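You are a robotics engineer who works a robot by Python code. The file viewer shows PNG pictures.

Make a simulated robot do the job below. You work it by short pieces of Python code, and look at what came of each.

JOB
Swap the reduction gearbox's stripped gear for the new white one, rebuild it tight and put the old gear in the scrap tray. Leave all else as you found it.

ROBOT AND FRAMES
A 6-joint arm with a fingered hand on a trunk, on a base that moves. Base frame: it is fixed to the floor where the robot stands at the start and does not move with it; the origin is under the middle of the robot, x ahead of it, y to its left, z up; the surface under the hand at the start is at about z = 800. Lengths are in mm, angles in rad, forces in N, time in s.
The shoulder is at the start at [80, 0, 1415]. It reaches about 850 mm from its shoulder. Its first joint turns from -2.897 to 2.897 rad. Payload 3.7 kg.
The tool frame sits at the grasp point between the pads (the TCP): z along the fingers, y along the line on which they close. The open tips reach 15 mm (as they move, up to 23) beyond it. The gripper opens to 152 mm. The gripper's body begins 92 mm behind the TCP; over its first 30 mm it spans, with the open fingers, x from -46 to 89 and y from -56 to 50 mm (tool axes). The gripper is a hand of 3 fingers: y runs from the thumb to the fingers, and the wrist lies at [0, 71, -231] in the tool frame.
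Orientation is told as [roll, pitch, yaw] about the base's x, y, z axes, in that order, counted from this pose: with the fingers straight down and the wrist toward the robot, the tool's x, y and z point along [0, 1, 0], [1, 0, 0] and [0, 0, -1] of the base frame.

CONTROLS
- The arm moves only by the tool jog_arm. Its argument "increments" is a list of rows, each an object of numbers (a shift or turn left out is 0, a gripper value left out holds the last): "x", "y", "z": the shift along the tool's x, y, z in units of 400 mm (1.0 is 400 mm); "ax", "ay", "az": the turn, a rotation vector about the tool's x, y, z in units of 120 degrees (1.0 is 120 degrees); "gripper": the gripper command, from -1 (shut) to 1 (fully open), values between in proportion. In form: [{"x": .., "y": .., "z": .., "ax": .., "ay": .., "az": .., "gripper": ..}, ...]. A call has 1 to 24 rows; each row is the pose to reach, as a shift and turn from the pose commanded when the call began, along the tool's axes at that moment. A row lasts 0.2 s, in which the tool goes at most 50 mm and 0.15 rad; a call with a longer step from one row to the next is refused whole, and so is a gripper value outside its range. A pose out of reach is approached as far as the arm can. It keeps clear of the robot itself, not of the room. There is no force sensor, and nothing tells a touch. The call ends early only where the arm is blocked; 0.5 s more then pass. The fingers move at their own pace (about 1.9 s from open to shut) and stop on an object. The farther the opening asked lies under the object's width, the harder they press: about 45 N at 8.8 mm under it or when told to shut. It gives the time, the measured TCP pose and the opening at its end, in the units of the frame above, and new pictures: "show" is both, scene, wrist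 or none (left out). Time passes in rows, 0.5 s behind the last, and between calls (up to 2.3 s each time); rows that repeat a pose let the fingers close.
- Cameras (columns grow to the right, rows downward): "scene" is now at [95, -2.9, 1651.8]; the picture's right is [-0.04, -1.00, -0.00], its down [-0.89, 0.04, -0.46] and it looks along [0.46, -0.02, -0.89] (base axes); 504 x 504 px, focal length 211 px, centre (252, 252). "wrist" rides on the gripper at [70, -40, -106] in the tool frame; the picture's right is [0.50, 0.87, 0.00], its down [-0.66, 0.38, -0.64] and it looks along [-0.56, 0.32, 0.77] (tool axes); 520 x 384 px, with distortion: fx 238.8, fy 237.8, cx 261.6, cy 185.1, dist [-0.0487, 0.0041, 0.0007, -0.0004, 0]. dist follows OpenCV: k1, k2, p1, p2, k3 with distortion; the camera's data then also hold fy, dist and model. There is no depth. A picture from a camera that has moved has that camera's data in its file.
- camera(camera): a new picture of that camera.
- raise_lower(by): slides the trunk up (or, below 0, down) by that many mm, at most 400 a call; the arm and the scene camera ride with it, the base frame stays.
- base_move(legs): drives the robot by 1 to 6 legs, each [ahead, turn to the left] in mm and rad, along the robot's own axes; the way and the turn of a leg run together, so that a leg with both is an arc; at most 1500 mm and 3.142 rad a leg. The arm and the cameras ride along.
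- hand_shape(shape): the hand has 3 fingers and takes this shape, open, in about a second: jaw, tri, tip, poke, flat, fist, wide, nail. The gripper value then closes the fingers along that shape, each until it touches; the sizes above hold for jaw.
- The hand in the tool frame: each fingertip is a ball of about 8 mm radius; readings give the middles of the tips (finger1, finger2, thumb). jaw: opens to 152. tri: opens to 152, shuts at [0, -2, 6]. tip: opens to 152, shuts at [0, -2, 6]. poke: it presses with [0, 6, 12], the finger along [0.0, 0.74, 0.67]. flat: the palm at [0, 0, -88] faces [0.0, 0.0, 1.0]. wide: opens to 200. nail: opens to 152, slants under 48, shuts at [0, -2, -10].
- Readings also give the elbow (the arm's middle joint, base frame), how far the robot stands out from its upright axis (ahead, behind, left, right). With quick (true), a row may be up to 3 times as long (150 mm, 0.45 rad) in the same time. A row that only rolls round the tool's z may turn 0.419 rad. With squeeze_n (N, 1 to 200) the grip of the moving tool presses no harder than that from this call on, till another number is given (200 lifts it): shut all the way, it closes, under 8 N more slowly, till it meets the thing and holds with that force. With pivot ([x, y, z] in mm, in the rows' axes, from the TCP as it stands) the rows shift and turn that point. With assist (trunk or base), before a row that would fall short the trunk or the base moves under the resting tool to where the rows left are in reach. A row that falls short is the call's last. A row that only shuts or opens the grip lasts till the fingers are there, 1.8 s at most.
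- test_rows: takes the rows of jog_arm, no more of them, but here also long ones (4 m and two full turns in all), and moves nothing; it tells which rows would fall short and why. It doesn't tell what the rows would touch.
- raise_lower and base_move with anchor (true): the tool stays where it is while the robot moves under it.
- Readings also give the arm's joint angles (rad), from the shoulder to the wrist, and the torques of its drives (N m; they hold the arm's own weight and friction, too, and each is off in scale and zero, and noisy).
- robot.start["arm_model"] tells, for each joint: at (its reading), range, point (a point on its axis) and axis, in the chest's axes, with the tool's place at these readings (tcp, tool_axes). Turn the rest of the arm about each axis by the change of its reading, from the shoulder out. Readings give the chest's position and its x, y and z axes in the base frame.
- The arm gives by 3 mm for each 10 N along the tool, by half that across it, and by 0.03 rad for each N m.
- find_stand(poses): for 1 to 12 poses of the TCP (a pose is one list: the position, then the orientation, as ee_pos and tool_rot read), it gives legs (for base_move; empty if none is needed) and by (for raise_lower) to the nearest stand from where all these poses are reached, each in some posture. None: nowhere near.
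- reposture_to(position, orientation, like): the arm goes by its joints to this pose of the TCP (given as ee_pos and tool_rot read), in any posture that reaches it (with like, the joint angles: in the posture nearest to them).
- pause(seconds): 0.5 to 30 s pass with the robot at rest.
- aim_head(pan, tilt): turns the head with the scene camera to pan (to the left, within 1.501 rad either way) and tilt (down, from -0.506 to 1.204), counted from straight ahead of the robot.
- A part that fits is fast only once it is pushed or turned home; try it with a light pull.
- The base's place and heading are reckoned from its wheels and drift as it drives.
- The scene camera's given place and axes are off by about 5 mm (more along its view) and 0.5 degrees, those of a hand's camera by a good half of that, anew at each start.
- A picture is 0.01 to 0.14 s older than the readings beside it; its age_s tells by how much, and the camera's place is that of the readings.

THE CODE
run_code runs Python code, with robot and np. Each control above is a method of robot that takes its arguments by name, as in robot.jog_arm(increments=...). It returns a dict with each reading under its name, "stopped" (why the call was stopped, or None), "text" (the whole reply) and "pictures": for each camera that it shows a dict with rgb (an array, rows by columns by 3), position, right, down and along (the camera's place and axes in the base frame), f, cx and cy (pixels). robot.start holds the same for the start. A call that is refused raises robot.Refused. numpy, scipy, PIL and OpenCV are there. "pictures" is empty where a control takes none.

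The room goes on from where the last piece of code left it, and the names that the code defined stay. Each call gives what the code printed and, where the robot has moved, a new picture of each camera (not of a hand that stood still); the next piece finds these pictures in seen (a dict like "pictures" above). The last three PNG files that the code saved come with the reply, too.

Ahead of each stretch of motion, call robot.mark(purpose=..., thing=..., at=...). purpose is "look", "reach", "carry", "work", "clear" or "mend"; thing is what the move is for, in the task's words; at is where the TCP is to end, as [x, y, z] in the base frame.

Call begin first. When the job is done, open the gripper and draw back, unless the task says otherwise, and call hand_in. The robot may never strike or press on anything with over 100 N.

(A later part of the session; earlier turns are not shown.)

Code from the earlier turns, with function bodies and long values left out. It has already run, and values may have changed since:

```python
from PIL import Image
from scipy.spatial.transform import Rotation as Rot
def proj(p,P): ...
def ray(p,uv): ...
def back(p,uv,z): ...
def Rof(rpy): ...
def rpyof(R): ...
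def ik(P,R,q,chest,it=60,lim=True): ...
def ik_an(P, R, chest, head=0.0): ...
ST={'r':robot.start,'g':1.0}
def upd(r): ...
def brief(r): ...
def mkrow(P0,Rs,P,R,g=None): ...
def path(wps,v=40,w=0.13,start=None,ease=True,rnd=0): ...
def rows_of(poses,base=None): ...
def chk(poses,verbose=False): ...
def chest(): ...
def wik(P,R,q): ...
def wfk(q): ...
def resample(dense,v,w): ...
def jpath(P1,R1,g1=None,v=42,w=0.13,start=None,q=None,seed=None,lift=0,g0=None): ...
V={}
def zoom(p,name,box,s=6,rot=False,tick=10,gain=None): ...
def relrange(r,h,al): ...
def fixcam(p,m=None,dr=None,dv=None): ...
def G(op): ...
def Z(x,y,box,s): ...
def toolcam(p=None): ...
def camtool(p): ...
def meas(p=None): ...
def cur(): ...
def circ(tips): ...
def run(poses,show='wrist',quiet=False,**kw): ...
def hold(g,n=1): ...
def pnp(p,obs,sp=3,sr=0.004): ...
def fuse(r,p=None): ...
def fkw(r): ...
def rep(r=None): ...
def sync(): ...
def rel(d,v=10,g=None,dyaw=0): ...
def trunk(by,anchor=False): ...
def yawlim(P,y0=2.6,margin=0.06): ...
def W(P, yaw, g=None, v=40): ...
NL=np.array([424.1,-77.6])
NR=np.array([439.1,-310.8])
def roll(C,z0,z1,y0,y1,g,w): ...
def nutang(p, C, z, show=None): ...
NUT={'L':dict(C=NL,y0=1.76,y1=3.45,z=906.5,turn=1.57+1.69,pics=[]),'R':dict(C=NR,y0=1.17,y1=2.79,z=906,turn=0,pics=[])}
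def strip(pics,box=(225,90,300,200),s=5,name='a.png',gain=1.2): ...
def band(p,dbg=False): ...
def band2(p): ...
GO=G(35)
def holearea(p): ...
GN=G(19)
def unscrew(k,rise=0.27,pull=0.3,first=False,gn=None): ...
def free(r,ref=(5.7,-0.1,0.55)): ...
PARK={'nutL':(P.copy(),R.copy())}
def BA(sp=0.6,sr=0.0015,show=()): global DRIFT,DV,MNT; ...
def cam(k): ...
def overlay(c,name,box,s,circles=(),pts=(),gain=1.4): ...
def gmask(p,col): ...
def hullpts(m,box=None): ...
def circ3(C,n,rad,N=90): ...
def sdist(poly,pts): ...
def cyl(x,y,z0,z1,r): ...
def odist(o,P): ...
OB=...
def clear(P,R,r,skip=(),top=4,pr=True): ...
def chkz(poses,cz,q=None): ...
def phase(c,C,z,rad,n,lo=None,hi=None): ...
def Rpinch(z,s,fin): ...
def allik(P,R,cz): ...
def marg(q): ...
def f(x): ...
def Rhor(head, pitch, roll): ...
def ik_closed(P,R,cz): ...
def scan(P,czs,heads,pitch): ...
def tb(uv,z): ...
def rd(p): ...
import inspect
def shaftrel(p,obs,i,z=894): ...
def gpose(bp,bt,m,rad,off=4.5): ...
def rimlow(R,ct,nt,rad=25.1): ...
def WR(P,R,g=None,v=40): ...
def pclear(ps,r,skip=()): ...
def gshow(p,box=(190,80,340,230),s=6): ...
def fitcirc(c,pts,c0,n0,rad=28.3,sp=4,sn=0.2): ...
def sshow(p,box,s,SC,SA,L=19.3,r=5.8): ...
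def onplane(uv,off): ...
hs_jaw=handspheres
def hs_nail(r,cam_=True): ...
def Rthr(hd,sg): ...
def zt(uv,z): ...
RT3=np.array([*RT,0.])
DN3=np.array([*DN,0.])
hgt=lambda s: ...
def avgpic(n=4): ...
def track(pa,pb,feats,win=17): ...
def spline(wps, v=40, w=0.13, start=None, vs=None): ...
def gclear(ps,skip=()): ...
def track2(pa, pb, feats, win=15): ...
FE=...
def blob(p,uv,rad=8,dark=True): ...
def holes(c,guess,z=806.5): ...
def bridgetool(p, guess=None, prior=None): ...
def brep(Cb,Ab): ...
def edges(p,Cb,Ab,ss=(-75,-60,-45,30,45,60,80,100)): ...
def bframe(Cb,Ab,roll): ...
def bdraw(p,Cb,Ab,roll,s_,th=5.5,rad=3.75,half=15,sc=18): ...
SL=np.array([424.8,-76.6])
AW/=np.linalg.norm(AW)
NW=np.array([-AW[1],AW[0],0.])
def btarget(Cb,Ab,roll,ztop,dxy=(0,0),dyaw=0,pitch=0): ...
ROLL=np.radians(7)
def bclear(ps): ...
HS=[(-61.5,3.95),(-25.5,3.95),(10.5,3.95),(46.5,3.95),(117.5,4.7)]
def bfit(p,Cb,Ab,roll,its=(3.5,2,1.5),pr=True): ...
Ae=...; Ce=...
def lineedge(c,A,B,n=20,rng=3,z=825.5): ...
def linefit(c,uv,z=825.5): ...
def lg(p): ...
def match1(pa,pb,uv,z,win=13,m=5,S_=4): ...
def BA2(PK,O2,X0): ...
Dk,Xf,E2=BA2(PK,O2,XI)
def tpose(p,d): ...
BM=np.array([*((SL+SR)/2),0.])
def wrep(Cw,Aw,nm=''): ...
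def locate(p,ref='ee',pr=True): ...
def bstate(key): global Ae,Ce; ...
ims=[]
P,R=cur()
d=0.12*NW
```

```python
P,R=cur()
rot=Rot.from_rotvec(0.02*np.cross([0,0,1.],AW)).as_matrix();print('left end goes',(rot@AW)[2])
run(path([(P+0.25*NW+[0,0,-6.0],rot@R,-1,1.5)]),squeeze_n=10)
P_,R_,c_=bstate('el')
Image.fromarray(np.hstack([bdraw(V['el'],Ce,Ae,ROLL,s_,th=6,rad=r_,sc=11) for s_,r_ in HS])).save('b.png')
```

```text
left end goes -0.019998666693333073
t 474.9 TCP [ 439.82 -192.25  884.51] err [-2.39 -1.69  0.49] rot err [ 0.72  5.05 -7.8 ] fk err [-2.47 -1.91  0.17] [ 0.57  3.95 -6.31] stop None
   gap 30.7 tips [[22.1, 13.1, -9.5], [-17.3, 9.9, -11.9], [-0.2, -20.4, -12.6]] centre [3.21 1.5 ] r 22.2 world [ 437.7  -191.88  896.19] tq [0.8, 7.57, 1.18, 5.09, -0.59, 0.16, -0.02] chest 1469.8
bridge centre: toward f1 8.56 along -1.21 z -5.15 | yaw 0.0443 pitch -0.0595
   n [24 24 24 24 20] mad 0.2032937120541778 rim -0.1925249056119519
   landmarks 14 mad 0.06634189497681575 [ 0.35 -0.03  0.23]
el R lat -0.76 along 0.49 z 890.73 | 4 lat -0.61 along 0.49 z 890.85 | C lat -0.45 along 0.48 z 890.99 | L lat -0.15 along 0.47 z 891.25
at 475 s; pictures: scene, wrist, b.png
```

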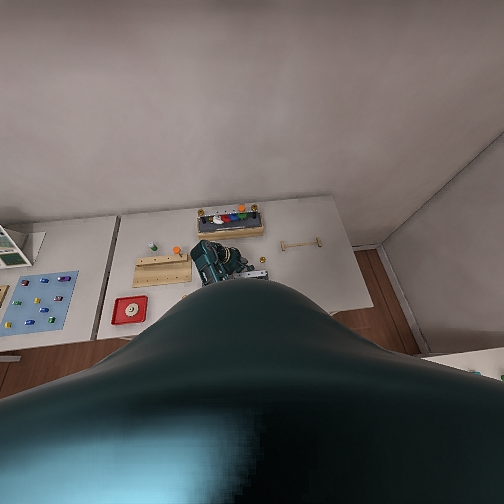

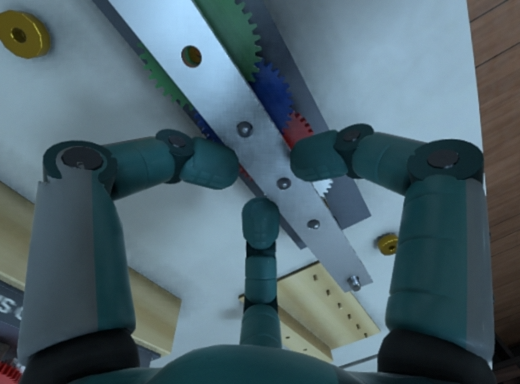

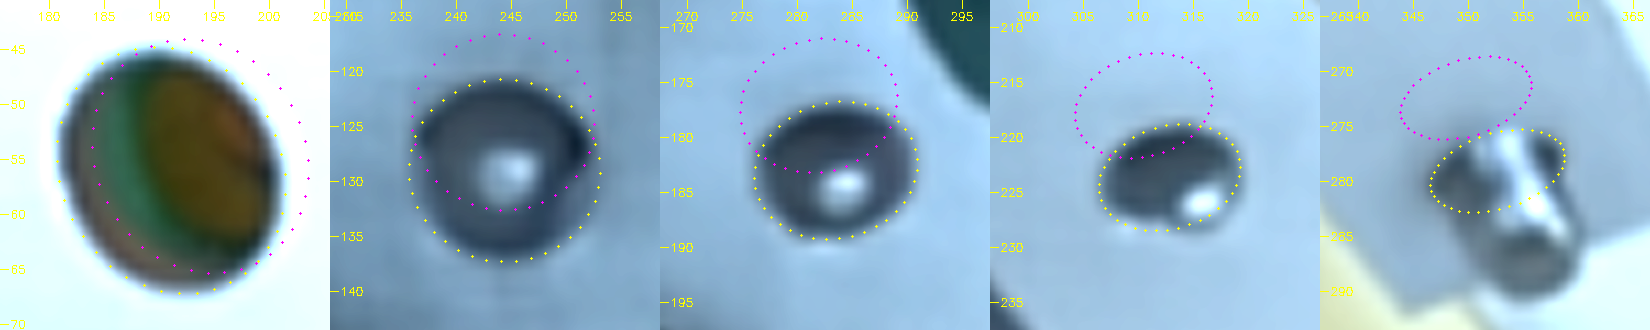

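```python
robot.mark(purpose='clear',thing='bridge',at=[445,-200,925])
P,R=cur()
run([(P+[0,0,-0.6],R,-1),(P+[0,0,-0.6],R,G(44)),(P+[0,0,-0.6],R,G(44)),(P+[0,0,-0.6],R,G(44))],squeeze_n=10)
V['em']=avgpic();C_,A_=bfit(V['em'],Ce,Ae,ROLL);P_,R_,c_=locate(V['em']);wrep(P_+R_@C_,R_@A_,'em')
Image.fromarray(np.hstack([bdraw(V['em'],C_,A_,ROLL,s_,th=6,rad=r_,sc=11) for s_,r_ in HS])).save('b.png')
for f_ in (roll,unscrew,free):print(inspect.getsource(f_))
print(NUT,NL,NR,PARK['nutR'],PARK['nutL'],GO,GN)
```

```text
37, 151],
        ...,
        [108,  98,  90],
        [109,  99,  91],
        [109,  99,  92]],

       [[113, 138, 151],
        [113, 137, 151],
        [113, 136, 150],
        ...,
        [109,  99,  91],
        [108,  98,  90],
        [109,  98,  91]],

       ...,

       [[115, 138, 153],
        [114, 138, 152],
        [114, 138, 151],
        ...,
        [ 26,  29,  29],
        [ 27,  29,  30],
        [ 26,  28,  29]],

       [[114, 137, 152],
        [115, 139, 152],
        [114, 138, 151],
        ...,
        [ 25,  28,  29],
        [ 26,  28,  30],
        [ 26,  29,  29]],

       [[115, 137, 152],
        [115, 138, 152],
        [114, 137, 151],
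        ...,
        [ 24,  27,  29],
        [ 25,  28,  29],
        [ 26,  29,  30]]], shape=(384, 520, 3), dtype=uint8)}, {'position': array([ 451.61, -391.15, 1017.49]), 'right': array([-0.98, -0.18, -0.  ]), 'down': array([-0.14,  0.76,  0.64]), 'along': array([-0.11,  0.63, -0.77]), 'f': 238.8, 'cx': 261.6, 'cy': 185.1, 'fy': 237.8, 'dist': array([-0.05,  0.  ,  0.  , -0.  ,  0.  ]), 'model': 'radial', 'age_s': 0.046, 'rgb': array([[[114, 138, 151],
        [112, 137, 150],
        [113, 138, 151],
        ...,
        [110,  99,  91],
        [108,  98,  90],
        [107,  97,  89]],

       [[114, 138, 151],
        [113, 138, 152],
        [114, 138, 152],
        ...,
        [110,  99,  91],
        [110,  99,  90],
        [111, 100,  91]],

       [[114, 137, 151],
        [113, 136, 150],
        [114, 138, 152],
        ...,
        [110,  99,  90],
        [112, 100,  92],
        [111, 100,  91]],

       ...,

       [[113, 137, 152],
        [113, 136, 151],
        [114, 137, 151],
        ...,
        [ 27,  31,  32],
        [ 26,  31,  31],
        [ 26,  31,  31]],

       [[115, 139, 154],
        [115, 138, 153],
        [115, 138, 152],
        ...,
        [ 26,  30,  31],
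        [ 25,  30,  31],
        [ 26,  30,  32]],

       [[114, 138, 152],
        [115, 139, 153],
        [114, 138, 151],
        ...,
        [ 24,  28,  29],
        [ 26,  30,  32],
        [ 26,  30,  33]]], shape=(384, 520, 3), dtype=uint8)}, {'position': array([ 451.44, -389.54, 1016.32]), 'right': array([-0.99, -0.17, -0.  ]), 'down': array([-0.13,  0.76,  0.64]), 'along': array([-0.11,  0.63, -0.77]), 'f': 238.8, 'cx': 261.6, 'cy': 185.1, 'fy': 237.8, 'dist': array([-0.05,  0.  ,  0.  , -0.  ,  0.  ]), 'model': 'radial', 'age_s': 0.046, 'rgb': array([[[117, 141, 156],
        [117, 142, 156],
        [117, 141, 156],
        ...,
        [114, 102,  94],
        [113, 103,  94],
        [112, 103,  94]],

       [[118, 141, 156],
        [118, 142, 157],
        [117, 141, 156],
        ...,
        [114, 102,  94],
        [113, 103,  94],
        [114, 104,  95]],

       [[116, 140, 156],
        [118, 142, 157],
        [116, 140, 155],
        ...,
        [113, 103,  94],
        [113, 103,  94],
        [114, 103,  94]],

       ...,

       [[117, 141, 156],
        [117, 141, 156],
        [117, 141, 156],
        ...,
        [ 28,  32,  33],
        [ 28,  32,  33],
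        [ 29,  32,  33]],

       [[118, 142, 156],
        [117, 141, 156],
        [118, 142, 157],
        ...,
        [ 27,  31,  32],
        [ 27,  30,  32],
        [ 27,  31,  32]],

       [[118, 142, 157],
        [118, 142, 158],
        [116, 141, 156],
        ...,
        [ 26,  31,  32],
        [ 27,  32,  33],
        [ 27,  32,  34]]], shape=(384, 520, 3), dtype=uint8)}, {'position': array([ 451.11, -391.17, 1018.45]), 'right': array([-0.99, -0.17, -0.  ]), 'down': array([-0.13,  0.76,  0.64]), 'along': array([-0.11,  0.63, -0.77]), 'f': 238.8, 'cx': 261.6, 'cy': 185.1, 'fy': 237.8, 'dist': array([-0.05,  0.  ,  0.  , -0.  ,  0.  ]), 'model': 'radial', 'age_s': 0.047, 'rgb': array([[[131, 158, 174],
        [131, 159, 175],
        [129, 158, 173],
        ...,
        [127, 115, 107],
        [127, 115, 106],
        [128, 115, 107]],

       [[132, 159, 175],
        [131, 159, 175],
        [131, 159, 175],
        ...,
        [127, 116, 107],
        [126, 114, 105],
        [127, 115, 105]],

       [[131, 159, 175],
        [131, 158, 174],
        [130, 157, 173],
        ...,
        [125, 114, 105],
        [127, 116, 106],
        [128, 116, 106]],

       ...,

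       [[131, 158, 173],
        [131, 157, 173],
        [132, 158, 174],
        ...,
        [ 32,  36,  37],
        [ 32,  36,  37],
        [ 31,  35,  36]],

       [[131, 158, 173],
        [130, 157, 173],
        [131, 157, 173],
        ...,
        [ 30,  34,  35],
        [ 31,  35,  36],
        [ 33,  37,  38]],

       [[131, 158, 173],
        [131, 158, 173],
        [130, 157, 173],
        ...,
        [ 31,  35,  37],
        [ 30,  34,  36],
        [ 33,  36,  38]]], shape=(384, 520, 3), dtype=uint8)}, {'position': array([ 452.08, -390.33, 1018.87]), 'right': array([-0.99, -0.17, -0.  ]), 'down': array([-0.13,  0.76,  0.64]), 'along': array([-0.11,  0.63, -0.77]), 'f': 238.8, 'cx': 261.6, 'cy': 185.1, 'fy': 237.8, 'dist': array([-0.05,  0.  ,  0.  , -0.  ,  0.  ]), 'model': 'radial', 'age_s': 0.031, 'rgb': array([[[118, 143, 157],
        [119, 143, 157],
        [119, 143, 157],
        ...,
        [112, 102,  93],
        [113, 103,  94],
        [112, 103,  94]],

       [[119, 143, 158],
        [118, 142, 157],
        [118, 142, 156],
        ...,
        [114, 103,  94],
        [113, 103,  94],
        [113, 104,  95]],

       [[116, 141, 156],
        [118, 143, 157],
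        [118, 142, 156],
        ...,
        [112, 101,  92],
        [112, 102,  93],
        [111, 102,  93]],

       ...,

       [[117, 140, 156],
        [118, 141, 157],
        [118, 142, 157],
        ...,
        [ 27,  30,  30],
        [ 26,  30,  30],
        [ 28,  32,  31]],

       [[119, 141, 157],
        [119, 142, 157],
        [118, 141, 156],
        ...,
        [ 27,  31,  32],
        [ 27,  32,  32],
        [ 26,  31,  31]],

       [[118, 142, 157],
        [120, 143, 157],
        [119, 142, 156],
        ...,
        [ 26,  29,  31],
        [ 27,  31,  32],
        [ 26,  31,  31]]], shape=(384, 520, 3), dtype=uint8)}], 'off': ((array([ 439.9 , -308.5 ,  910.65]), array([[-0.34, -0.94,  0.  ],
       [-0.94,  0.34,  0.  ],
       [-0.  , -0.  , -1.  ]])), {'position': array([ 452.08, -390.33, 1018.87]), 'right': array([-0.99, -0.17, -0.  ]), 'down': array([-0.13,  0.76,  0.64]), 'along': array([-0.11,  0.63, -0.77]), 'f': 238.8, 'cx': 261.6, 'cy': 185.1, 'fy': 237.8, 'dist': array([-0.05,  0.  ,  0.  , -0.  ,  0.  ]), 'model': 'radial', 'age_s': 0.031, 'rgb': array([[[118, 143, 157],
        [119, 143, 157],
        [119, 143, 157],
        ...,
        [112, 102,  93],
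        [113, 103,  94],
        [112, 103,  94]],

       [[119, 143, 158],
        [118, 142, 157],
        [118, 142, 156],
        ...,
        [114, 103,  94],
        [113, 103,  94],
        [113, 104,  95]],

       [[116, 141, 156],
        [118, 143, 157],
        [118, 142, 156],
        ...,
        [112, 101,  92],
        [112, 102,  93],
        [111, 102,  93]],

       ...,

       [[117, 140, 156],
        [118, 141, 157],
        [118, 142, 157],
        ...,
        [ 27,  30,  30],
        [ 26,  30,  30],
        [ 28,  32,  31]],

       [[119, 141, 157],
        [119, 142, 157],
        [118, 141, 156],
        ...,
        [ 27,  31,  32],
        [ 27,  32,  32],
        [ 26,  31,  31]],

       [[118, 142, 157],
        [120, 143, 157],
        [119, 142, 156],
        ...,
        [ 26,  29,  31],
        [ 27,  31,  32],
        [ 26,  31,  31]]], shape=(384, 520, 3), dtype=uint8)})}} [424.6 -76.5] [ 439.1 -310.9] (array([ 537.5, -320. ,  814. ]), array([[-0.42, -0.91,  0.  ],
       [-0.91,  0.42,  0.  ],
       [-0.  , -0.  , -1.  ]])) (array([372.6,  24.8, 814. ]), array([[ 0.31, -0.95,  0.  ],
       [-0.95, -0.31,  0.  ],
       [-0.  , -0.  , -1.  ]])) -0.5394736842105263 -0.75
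at 476 s; pictures: scene, wrist, b.png
```

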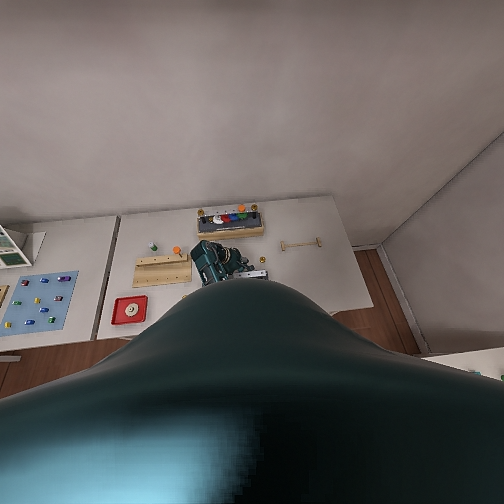

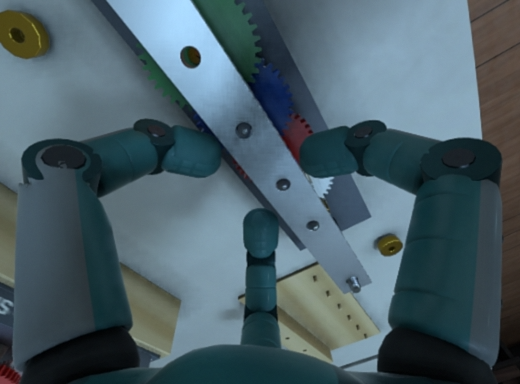

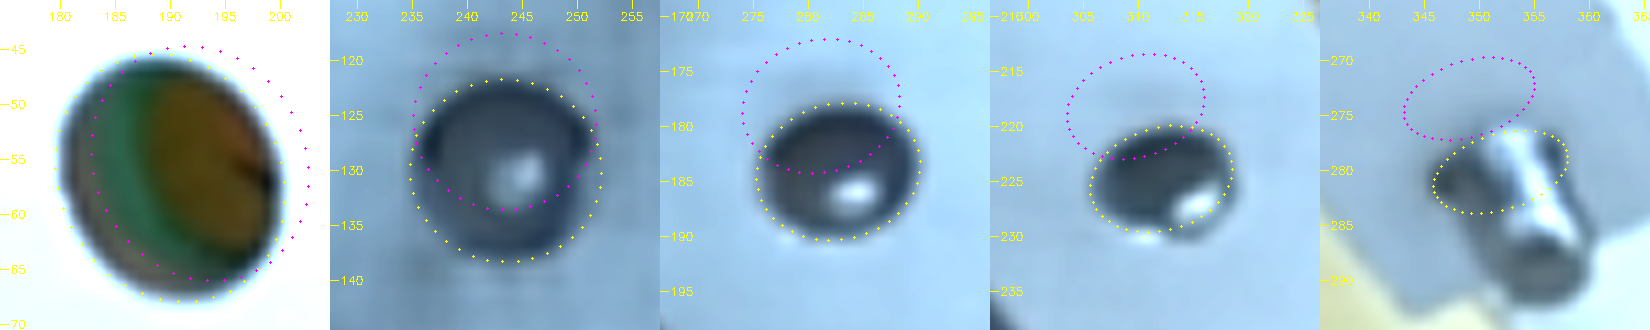

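```python
wrep(P_+R_@C_,R_@A_,'em')
for k,v_ in NUT.items():print(k,{a_:(b_ if not isinstance(b_,(list,tuple,dict)) else type(b_).__name__+str(len(b_))) for a_,b_ in v_.items()})
print(ST['r']['text'][:600])
```

```text
em R lat -0.86 along 0.34 z 890.10 | 4 lat -0.75 along 0.33 z 890.25 | C lat -0.63 along 0.32 z 890.41 | L lat -0.41 along 0.30 z 890.73
L {'C': array([424.6, -76.5]), 'y0': 1.76, 'y1': 3.45, 'z': 910.3499999999999, 'turn': 28.610000000000007, 'pics': 'list17', 'off': 'tuple2'}
R {'C': array([ 439.1, -310.9]), 'y0': 1.17, 'y1': 2.79, 'z': 910.1499999999999, 'turn': 27.540000000000013, 'pics': 'list17', 'off': 'tuple2'}
time_s: 476.2
ee_pos: [439.8, -193.4, 884.7]
tool_rot: [0.139, -0.008, 2.119]
finger_gap: 42.6
shape: nail
fingertips: [[26.4, 15.3, -10.7], [-26.0, 15.4, -10.5], [-0.5, -31.2, -9.7]]
joint angles: [-0.4, 0.155, 0.0, 1.45, -0.702, -1.604, -1.799]
joint torques: [0.51, 7.38, 1.0, 4.95, -0.49, -0.09, 0.0]
elbow: [187.1, -220.3, 1139.2]
joints allow a turn about the tool's z of: [0.698, -1.047]
trunk travel left (down, up): [-831.0, 9.0]
robot x, y, heading: [26.2, -251.5, -0.005]
stands out: [477.0, 268.0, 304.0, 304.0]
chest position: [27.3, -251.9, 1469.8]
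chest axes: [[1.0, -0.0051, 0.0001],
at 476 s; pictures: none, as the robot has not moved
```

```python
OB['bridge']=('b',BM[:2].copy(),(12,131),884.5,890.5);OB['nutR']=('c',539,-324,800,813,13.5)
P,R=cur();BIAS=np.array([-2.4,-2.3,0.6]);RB=Rot.from_rotvec([-0.003,0.003,-0.001]).as_matrix()
up=path([(P+[0,0,8],R,G(44),8),(P+[1,0,22],R,G(44),14)])
go=spline([W([470,-215,922],2.25,G(50),35),W([525,-295,905],2.55,G(90),42),W([539,-324,866],2.79,G(120),25)],start=up[-1][:2],w=0.14)
handspheres=hs_jaw
print(len(go),chk(up+go),[clear(P_+BIAS,R_,8+38*(g_+1),pr=False)[0] for P_,R_,g_ in go],clear(go[-1][0]+BIAS,go[-1][1],84,pr=False)[:2],ik_closed([539,-324,815],Rof([0,0,2.79]),1470))
if not chk(up+go)[0]:
    run(up,squeeze_n=200,quiet=True,show='none')
    robot.mark(purpose='reach',thing='right nut',at=[539,-324,815.5])
    run(go,squeeze_n=200,quiet=True,show='none')
    r=upd(robot.hand_shape(shape='jaw'));ST['g']=1;rep(r)
    V['en']=avgpic();c=fixcam(V['en'])
    overlay(c,'a.png',(220,90,300,165),10,circles=[(539,-324,812.4,12.7),(539,-324,812.4,4.2)],gain=1.5)
```

```text
6 ([], np.float64(0.19), array([ 0.12,  0.23,  0.  ,  1.29, -0.19, -0.84, -2.84])) [(12.3, 'sh3', 'f10.0.0'), (14.9, 'bridge', 'f10.0.0'), (14.3, 'bridge', 'f10.0.0'), (17.2, 'bridge', 'f10.0.0'), (26.0, 'bridge', 'f10.0.4'), (43.2, 'base', 'f10.0.0')] [(46.2, 'bridge', 'f11.0.8'), (46.9, 'sample', 'th0.0.0')] [array([ 0.13,  0.27,  0.  ,  1.02, -0.24, -0.62, -2.77])]
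t 480.1 TCP [ 538.63 -323.29  865.47] err [-2.77 -1.59  0.07] rot err [-1.91  0.88 -3.64] fk err [-3.61 -2.35 -0.69] [-2.98  2.27 -3.39] stop None
   gap 150.0 tips [[73.6, 41.7, 5.5], [-72.1, 41.6, 5.6], [0.3, -83.4, 5.6]] centre [0.78 0.34] r 83.7 world [ 538.05 -323.89  859.9 ] tq [0.48, 9.17, 1.42, 5.44, -0.08, 0.54, 0.04] chest 1469.8
at 480 s; pictures: scene, wrist, a.png
```

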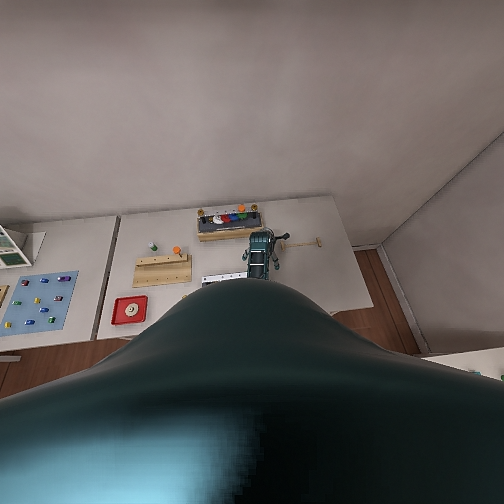

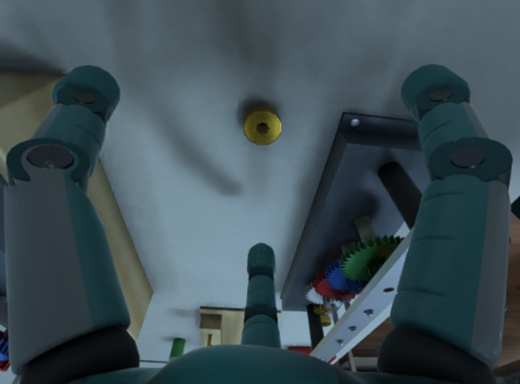

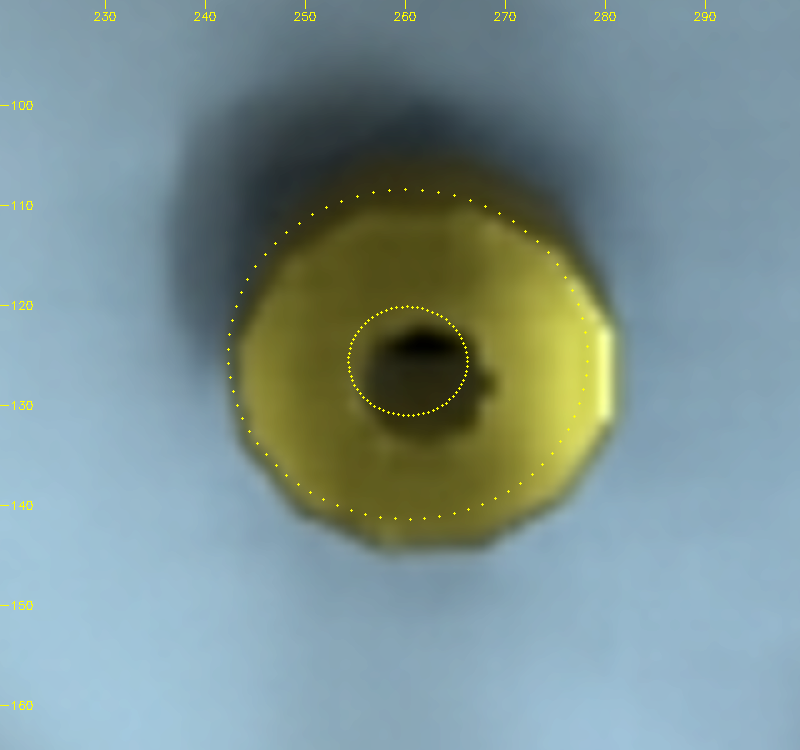

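```python
Pn,Rn=camtool(V['en']);N0=back(c,(262,127.8),812.4);print(N0);P,R=cur();d=N0-Pn;d[2]=0
ps=[(a_,b_,G(38)) for a_,b_,_ in path([(P+d+[0,0,-30],R,None,4)])]
run(ps,squeeze_n=200)
V['eo']=ST['pic'];c=fixcam(V['eo'])
overlay(c,'a.png',(200,90,320,200),8,circles=[(N0[0],N0[1],812.4,12.7),(N0[0],N0[1],812.4,4.2)],gain=1.5)
```

```text
[ 537.55 -322.6   812.4 ]
t 482.1 TCP [ 538.72 -323.49  835.33] err [-1.61 -2.47 -0.07] rot err [-2.4   1.03 -3.68] fk err [-2.74 -3.31 -0.81] [-4.54  1.86 -2.65] stop None
   gap 41.2 tips [[25.1, 13.9, 6.6], [-24.0, 13.9, 6.7], [0.0, -32.6, 6.7]] centre [ 0.55 -2.87] r 29.7 world [ 541.23 -325.    828.67] tq [0.47, 9.13, 1.22, 5.68, -0.07, 0.53, 0.11] chest 1469.8
at 482 s; pictures: scene, wrist, a.png
```

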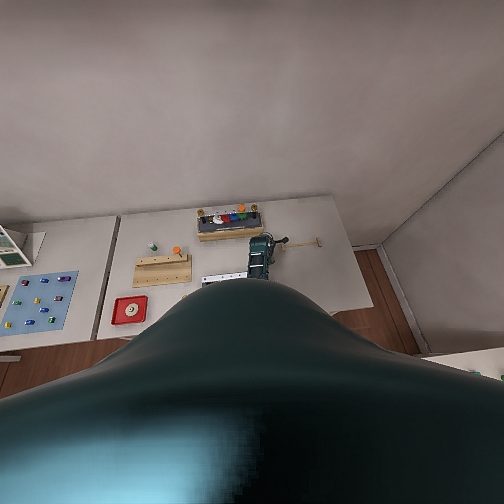

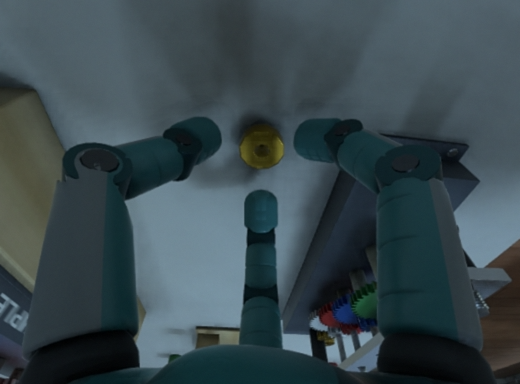

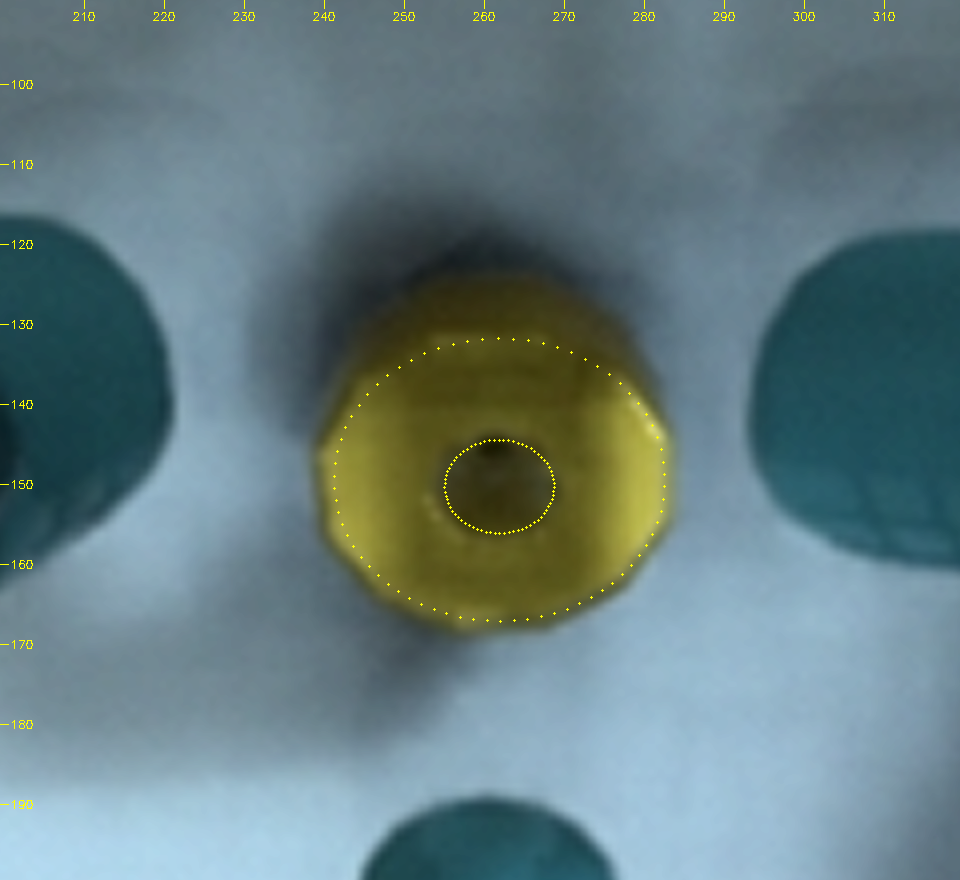

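```python
P,R=cur();d=R@(0.8*RT3+0.7*DN3);d[2]=0
run(path([(P+d+[0,0,-13],R,G(38),7),(P+d+[0,0,-19.6],R,G(38),4)]),squeeze_n=200)
V['ep']=ST['pic']
run(hold(GN,2),squeeze_n=200)
V['eq']=avgpic()
ref=NUT['R']['off'][1]
Image.fromarray(np.hstack([zoom(p_,None,(220,120,300,210),7,gain=1.7) for p_ in [V['ep'],V['eq'],ref]])).save('a.png')
```

```text
t 483.4 TCP [ 536.67 -323.66  815.76] err [-2.74 -3.2  -0.04] rot err [-2.14  1.42 -3.67] fk err [-2.21 -2.69  0.83] [-3.22  0.16 -2.19] stop None
   gap 38.1 tips [[22.8, 12.7, 6.0], [-23.1, 13.8, 6.1], [-0.8, -27.2, 6.5]] centre [-0.48 -0.46] r 26.7 world [ 537.28 -323.37  809.56] tq [0.09, 9.01, 1.1, 5.35, -0.1, 0.56, 0.07] chest 1469.8
t 484.8 TCP [ 536.45 -323.56  815.66] err [-2.97 -3.1  -0.14] rot err [-2.14  1.13 -3.6 ] fk err [-3.51 -2.52 -0.04] [-2.97  2.14 -2.19] stop None
   gap 24.7 tips [[15.7, 9.4, 4.8], [-16.5, 9.3, 4.4], [0.3, -19.5, 5.5]] centre [-0.37 -0.59] r 18.9 world [ 537.14 -323.41  810.76] tq [0.42, 9.58, 1.01, 5.19, -0.08, 0.56, 0.11] chest 1469.8
at 485 s; pictures: scene, wrist, a.png
```

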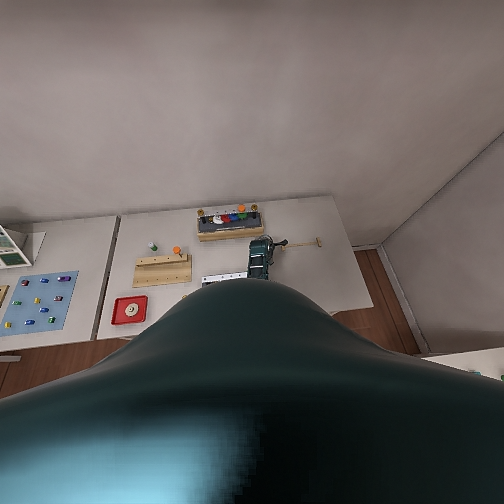

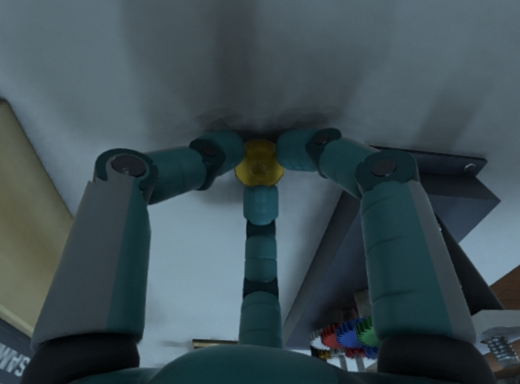

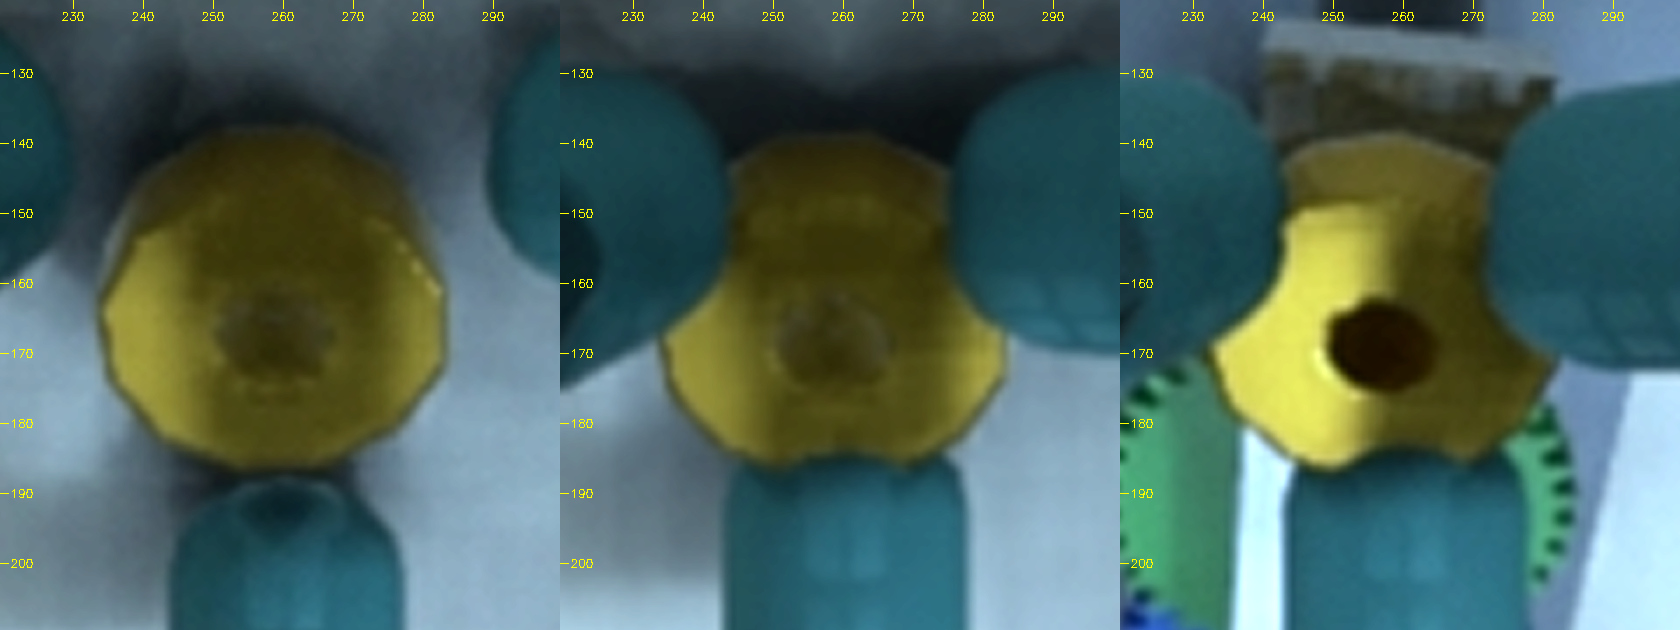

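```python
print(cur(), ST['g'], GN, GO)
for k in 'RL':
    N=NUT[k];print(k,{a:(b if a not in('pics','off') else len(b)) for a,b in N.items()})
    print([type(x) for x in N['off']])
r=rep()
a=avgpic()
ref=NUT['R']['off'][1]
Image.fromarray(np.hstack([a['rgb'],ref['rgb']])).resize((1560,576),Image.BICUBIC).save('a.png')
sc=robot.camera(camera='scene')['pictures']['scene'];Image.fromarray(sc['rgb']).resize((1008,1008),Image.BICUBIC).save('b.png')
```

```text
(array([ 539.42, -320.46,  815.8 ]), array([[-0.34, -0.94,  0.  ],
       [-0.94,  0.34,  0.  ],
       [-0.  , -0.  , -1.  ]])) -0.75 -0.75 -0.5394736842105263
R {'C': array([ 439.1, -310.9]), 'y0': 1.17, 'y1': 2.79, 'z': 910.1499999999999, 'turn': 27.540000000000013, 'pics': 17, 'off': 2}
[<class 'tuple'>, <class 'dict'>]
L {'C': array([424.6, -76.5]), 'y0': 1.76, 'y1': 3.45, 'z': 910.3499999999999, 'turn': 28.610000000000007, 'pics': 17, 'off': 2}
[<class 'tuple'>, <class 'dict'>]
t 484.8 TCP [ 536.45 -323.56  815.66] err [-2.97 -3.1  -0.14] rot err [-2.14  1.13 -3.6 ] fk err [-3.51 -2.52 -0.04] [-2.97  2.14 -2.19] stop None
   gap 24.7 tips [[15.7, 9.4, 4.8], [-16.5, 9.3, 4.4], [0.3, -19.5, 5.5]] centre [-0.37 -0.59] r 18.9 world [ 537.14 -323.41  810.76] tq [0.42, 9.58, 1.01, 5.19, -0.08, 0.56, 0.11] chest 1469.8
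at 485 s; pictures: a.png, b.png
```

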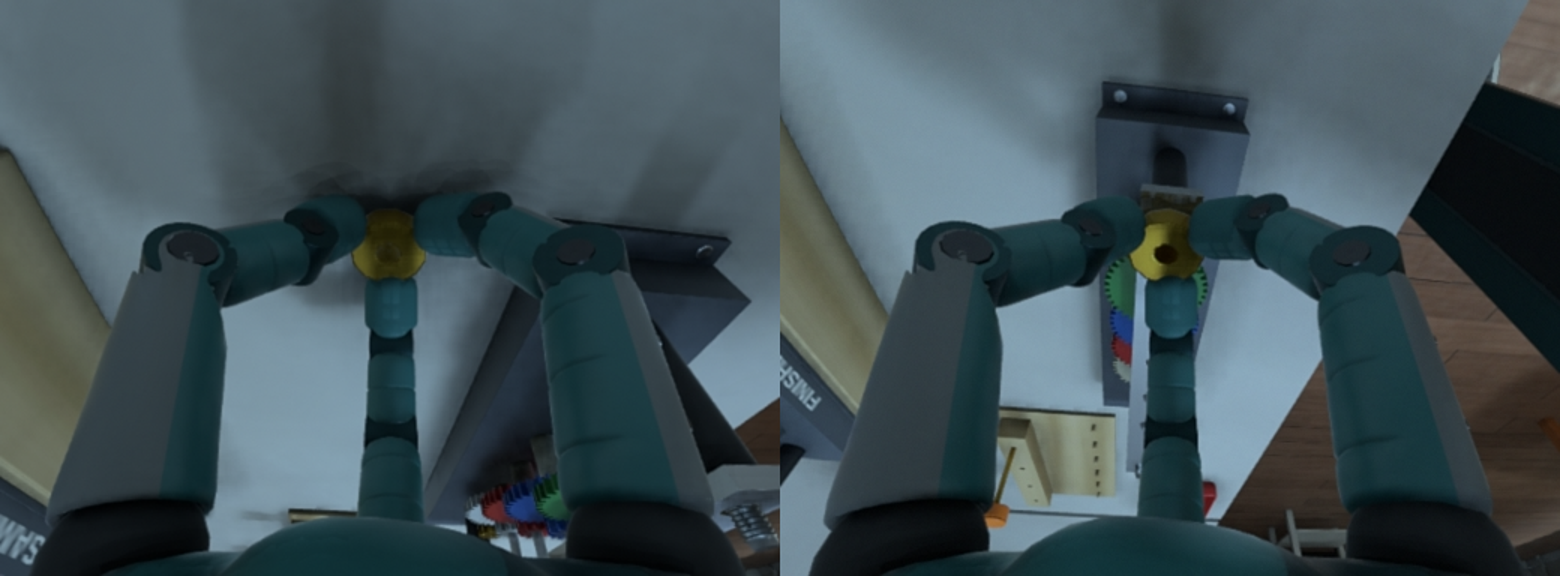

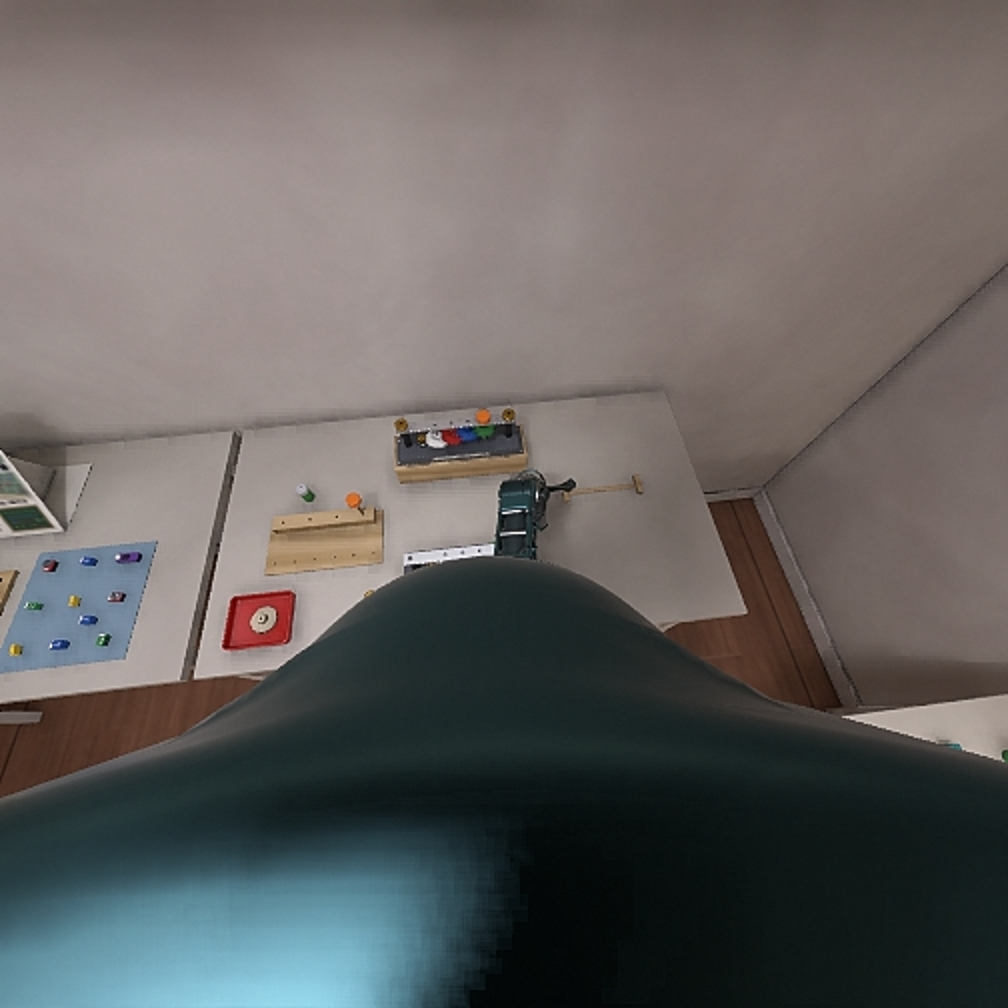

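```python
Pr,Rr=camtool(ref);print('ref TCP',Pr,Rot.from_matrix(Rr@Rof([0,0,2.79]).T).as_rotvec()*1000, NUT['R']['off'][0])
for i,p in enumerate(NUT['R']['pics']):
    P_,R_=camtool(p);print(i,P_,Rot.from_matrix(R_@Rof([0,0,2.79]).T).as_rotvec()*1000)
P0=cur()[0]+BIAS
wps=[W([P0[0],P0[1],835],2.79,None,14),W([P0[0]-12,P0[1]+2,895],2.79,None,30),W([490,-317,932],2.79,None,30),W([448,-312,930],2.79,None,14),W([439.2,-311.0,921],2.79,None,6)]
ps=spline(wps,vs=[8,16,32,30,14,5])
print(len(ps),chk(ps)[:2],pclear(ps,ST['r'],skip=('nutR','table')))
for p in ps:print(p[0]+BIAS)
```

```text
ref TCP [ 438.69 -310.98  912.76] [-1.41 -0.51 -0.1 ] (array([ 439.9 , -308.5 ,  910.65]), array([[-0.34, -0.94,  0.  ],
       [-0.94,  0.34,  0.  ],
       [-0.  , -0.  , -1.  ]]))
0 [ 437.93 -310.65  906.46] [-1.78 -1.04  6.12]
1 [ 438.68 -310.99  906.68] [-5.65  3.12  5.76]
2 [ 438.92 -311.71  906.45] [-5.16 -1.33 -0.11]
3 [ 438.56 -310.91  907.83] [-2.33 -0.08  3.83]
4 [ 438.33 -310.51  908.76] [-4.21 -0.74  2.34]
5 [ 438.28 -310.67  907.84] [-2.1  -0.14  6.89]
6 [ 438.77 -310.79  908.65] [-3.79  1.75  3.24]
7 [ 439.4  -311.88  908.16] [-4.93 -1.25  6.72]
8 [ 438.35 -311.39  908.92] [-5.97  0.15  6.49]
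9 [ 437.66 -312.    909.75] [ 1.27 -5.53  2.28]
10 [ 437.97 -311.21  908.7 ] [-2.65  0.56  2.05]
11 [ 439.02 -310.98  909.11] [ 0.63  2.13 -2.09]
12 [ 437.77 -311.78  909.97] [-2.2  -1.65  4.75]
13 [ 437.82 -312.69  910.78] [-8.67 -2.52  7.86]
14 [ 438.26 -310.64  909.86] [-5.51 -2.73  0.45]
15 [ 437.94 -312.23  912.02] [-5.13 -2.58  0.11]
16 [ 438.69 -310.98  912.76] [-1.41 -0.51 -0.1 ]
Traceback (most recent call last):
  File "code207", line 7, in <module>
    print(len(ps),chk(ps)[:2],pclear(ps,ST['r'],skip=('nutR','table')))
                              ~~~~~~^^^^^^^^^^^^^^^^^^^^^^^^^^^^^^^^^^
  File "code102", line 5, in pclear
    out=[clear(P+BIAS,RB@R,r,skip=skip,pr=False)[0] for P,R,g in ps];i=int(np.argmin([o[0] for o in out]));return i,out[i]
         ~~~~~^^^^^^^^^^^^^^^^^^^^^^^^^^^^^^^^^^
  File "code66", line 34, in clear
    S,L=handspheres(r);Wd=np.array(P)+S[:,:3]@R.T;out=[]
        ~~~~~~~~~~~^^^
  File "code66", line 3, in handspheres
    dj=np.array([np.interp(r,[8,18.3,44,84],[24,33,53.5,80]),np.interp(r,[8,18.3,44,84],[-16,-17.5,-19,-21.5])])
                 ~~~~~~~~~^^^^^^^^^^^^^^^^^^^^^^^^^^^^^^^^^^
TypeError: float() argument must be a string or a real number, not 'dict'
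at 485 s; pictures: none, as the robot has not moved
```

```python
print(len(ps),chk(ps)[:2],pclear(ps,19,skip=('nutR','table')))
for p in ps:print(p[0]+BIAS)
robot.mark(purpose='carry',thing='right nut',at=[439.2,-311.0,921])
r=run(ps,squeeze_n=200)
a=avgpic();V['nr1']=a
im1=zoom(a,None,(200,90,320,230),6,gain=1.6);im2=zoom(ref,None,(200,90,320,230),6,gain=1.6)
Image.fromarray(np.hstack([im1,im2])).save('a.png')
```

```text
10 ([], np.float64(0.16)) (9, (12.7, 'studR', 'f10.0.0'))
[ 537.02 -322.76  825.92]
[ 536.9  -322.74  840.12]
[ 534.83 -322.37  858.77]
[ 529.36 -321.44  882.  ]
[ 517.87 -319.91  909.02]
[ 497.64 -317.83  929.95]
[ 472.08 -314.89  931.68]
[ 453.55 -312.65  930.61]
[ 442.95 -311.42  926.22]
[ 439.2 -311.   921. ]
t 487.3 TCP [ 439.08 -310.83  921.18] err [-2.52 -2.13  0.78] rot err [-2.45  0.69 -4.67] fk err [-3.87 -2.76 -0.09] [-4.52  3.04 -2.25] stop None
   gap 25.7 tips [[15.1, 8.7, 4.2], [-15.8, 8.9, 3.6], [0.0, -19.0, 4.4]] centre [-0.41 -0.81] r 18.2 world [ 439.99 -310.73  917.11] tq [0.53, 5.11, 1.11, 5.63, -0.04, 0.59, 0.05] chest 1469.8
at 487 s; pictures: scene, wrist, a.png
```

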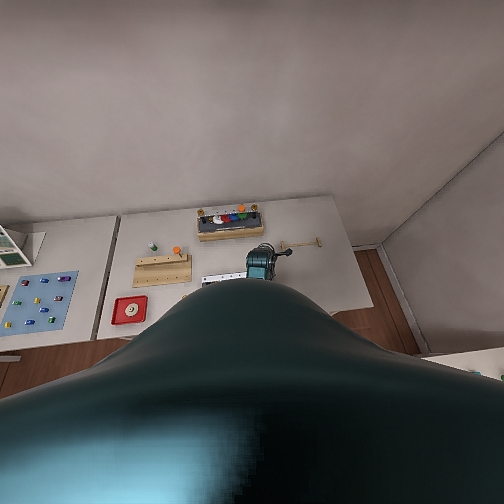

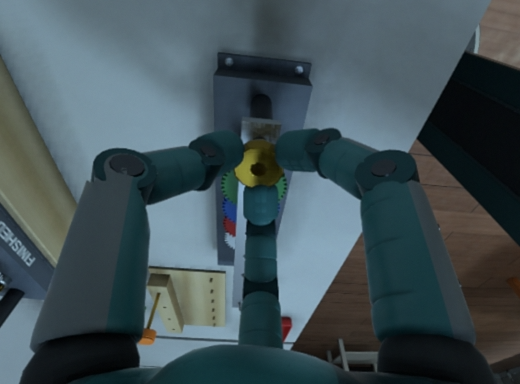

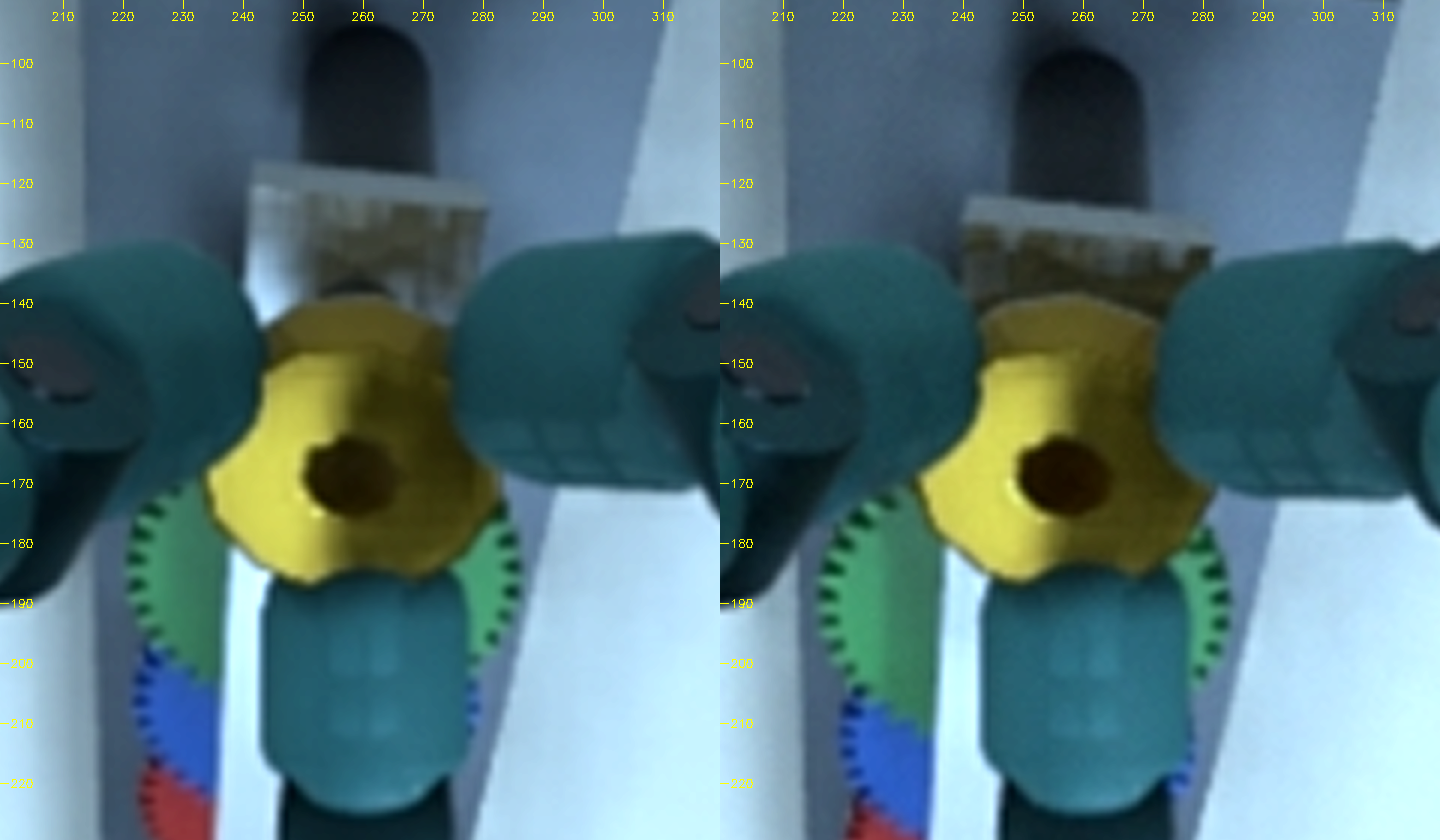

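```python
print(FE)
Image.fromarray(np.hstack([zoom(a,None,(190,30,330,140),5,gain=1.6),zoom(ref,None,(190,30,330,140),5,gain=1.6)])).save('a.png')
```

```text
[((149.5, 37.5), 804.5), ((133, 65), 825.5), ((85.5, 107), 812.5), ((116.5, 145.5), 805.7), ((203, 208), 805.7), ((227, 226), 805.7), ((286.5, 268), 805.7), ((166, 106), 899), ((338, 263), 842), ((361, 331), 899), ((323, 295), 809), ((315, 277), 825.5), ((95, 141), 805.7), ((133, 10), 804.5)]
at 487 s; pictures: a.png
```

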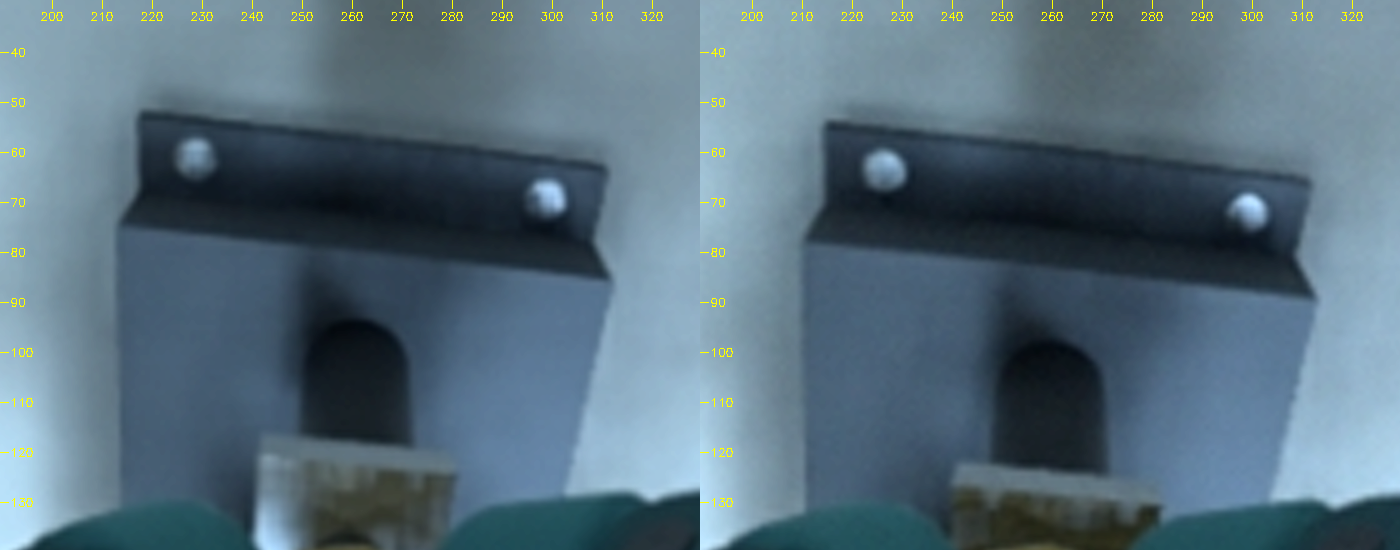

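```python
FR=[((226.5,63.5),806),((299,72),806),((215,54),804.5),((311.5,65),804.5),((210.5,78),825.5),((312.5,89),825.5),((259.5,98.5),825.5)]
im=zoom(ref,'a.png',(120,220,330,370),5,gain=1.6)
Pn,Rn,c_,dbg=track2(ref,a,FR);print(Pn,Pr,Pn-Pr,dbg, Rot.from_matrix(Rn@Rr.T).as_rotvec()*1000)
def inhand(p,uv,depth):
    # point of pixel uv at tool z=depth, in tool frame
    c=fixcam(p);P,R=camtool(p);d=R.T@ray(c,uv);o=R.T@(c['position']-P);return o+d*(depth-o[2])/d[2]
print(inhand(a,(257.8,168.7),3.3),inhand(ref,(256.8,168.7),3.3))
print('nut ref world',Pr+Rr@inhand(ref,(256.8,168.7),3.3),'now',Pn+Rn@inhand(a,(257.8,168.7),3.3))
```

```text
[ 439.35 -311.14  922.43] [ 438.69 -310.98  912.76] [ 0.66 -0.15  9.66] ([0.98, 0.98, 1.0, 0.99, 1.0, 1.0, 0.99], [[0.3, -0.1], [-0.1, -0.3], [-0.1, -0.0], [0.0, -0.0], [-0.1, 0.1], [0.0, 0.1], [0.1, 0.5]]) [ 1.33 -2.34 -2.98]
[-1.19 -0.75  3.3 ] [-1.46 -1.23  3.3 ]
nut ref world [ 440.35 -310.04  909.46] now [ 440.47 -310.28  919.13]
at 487 s; pictures: a.png
```

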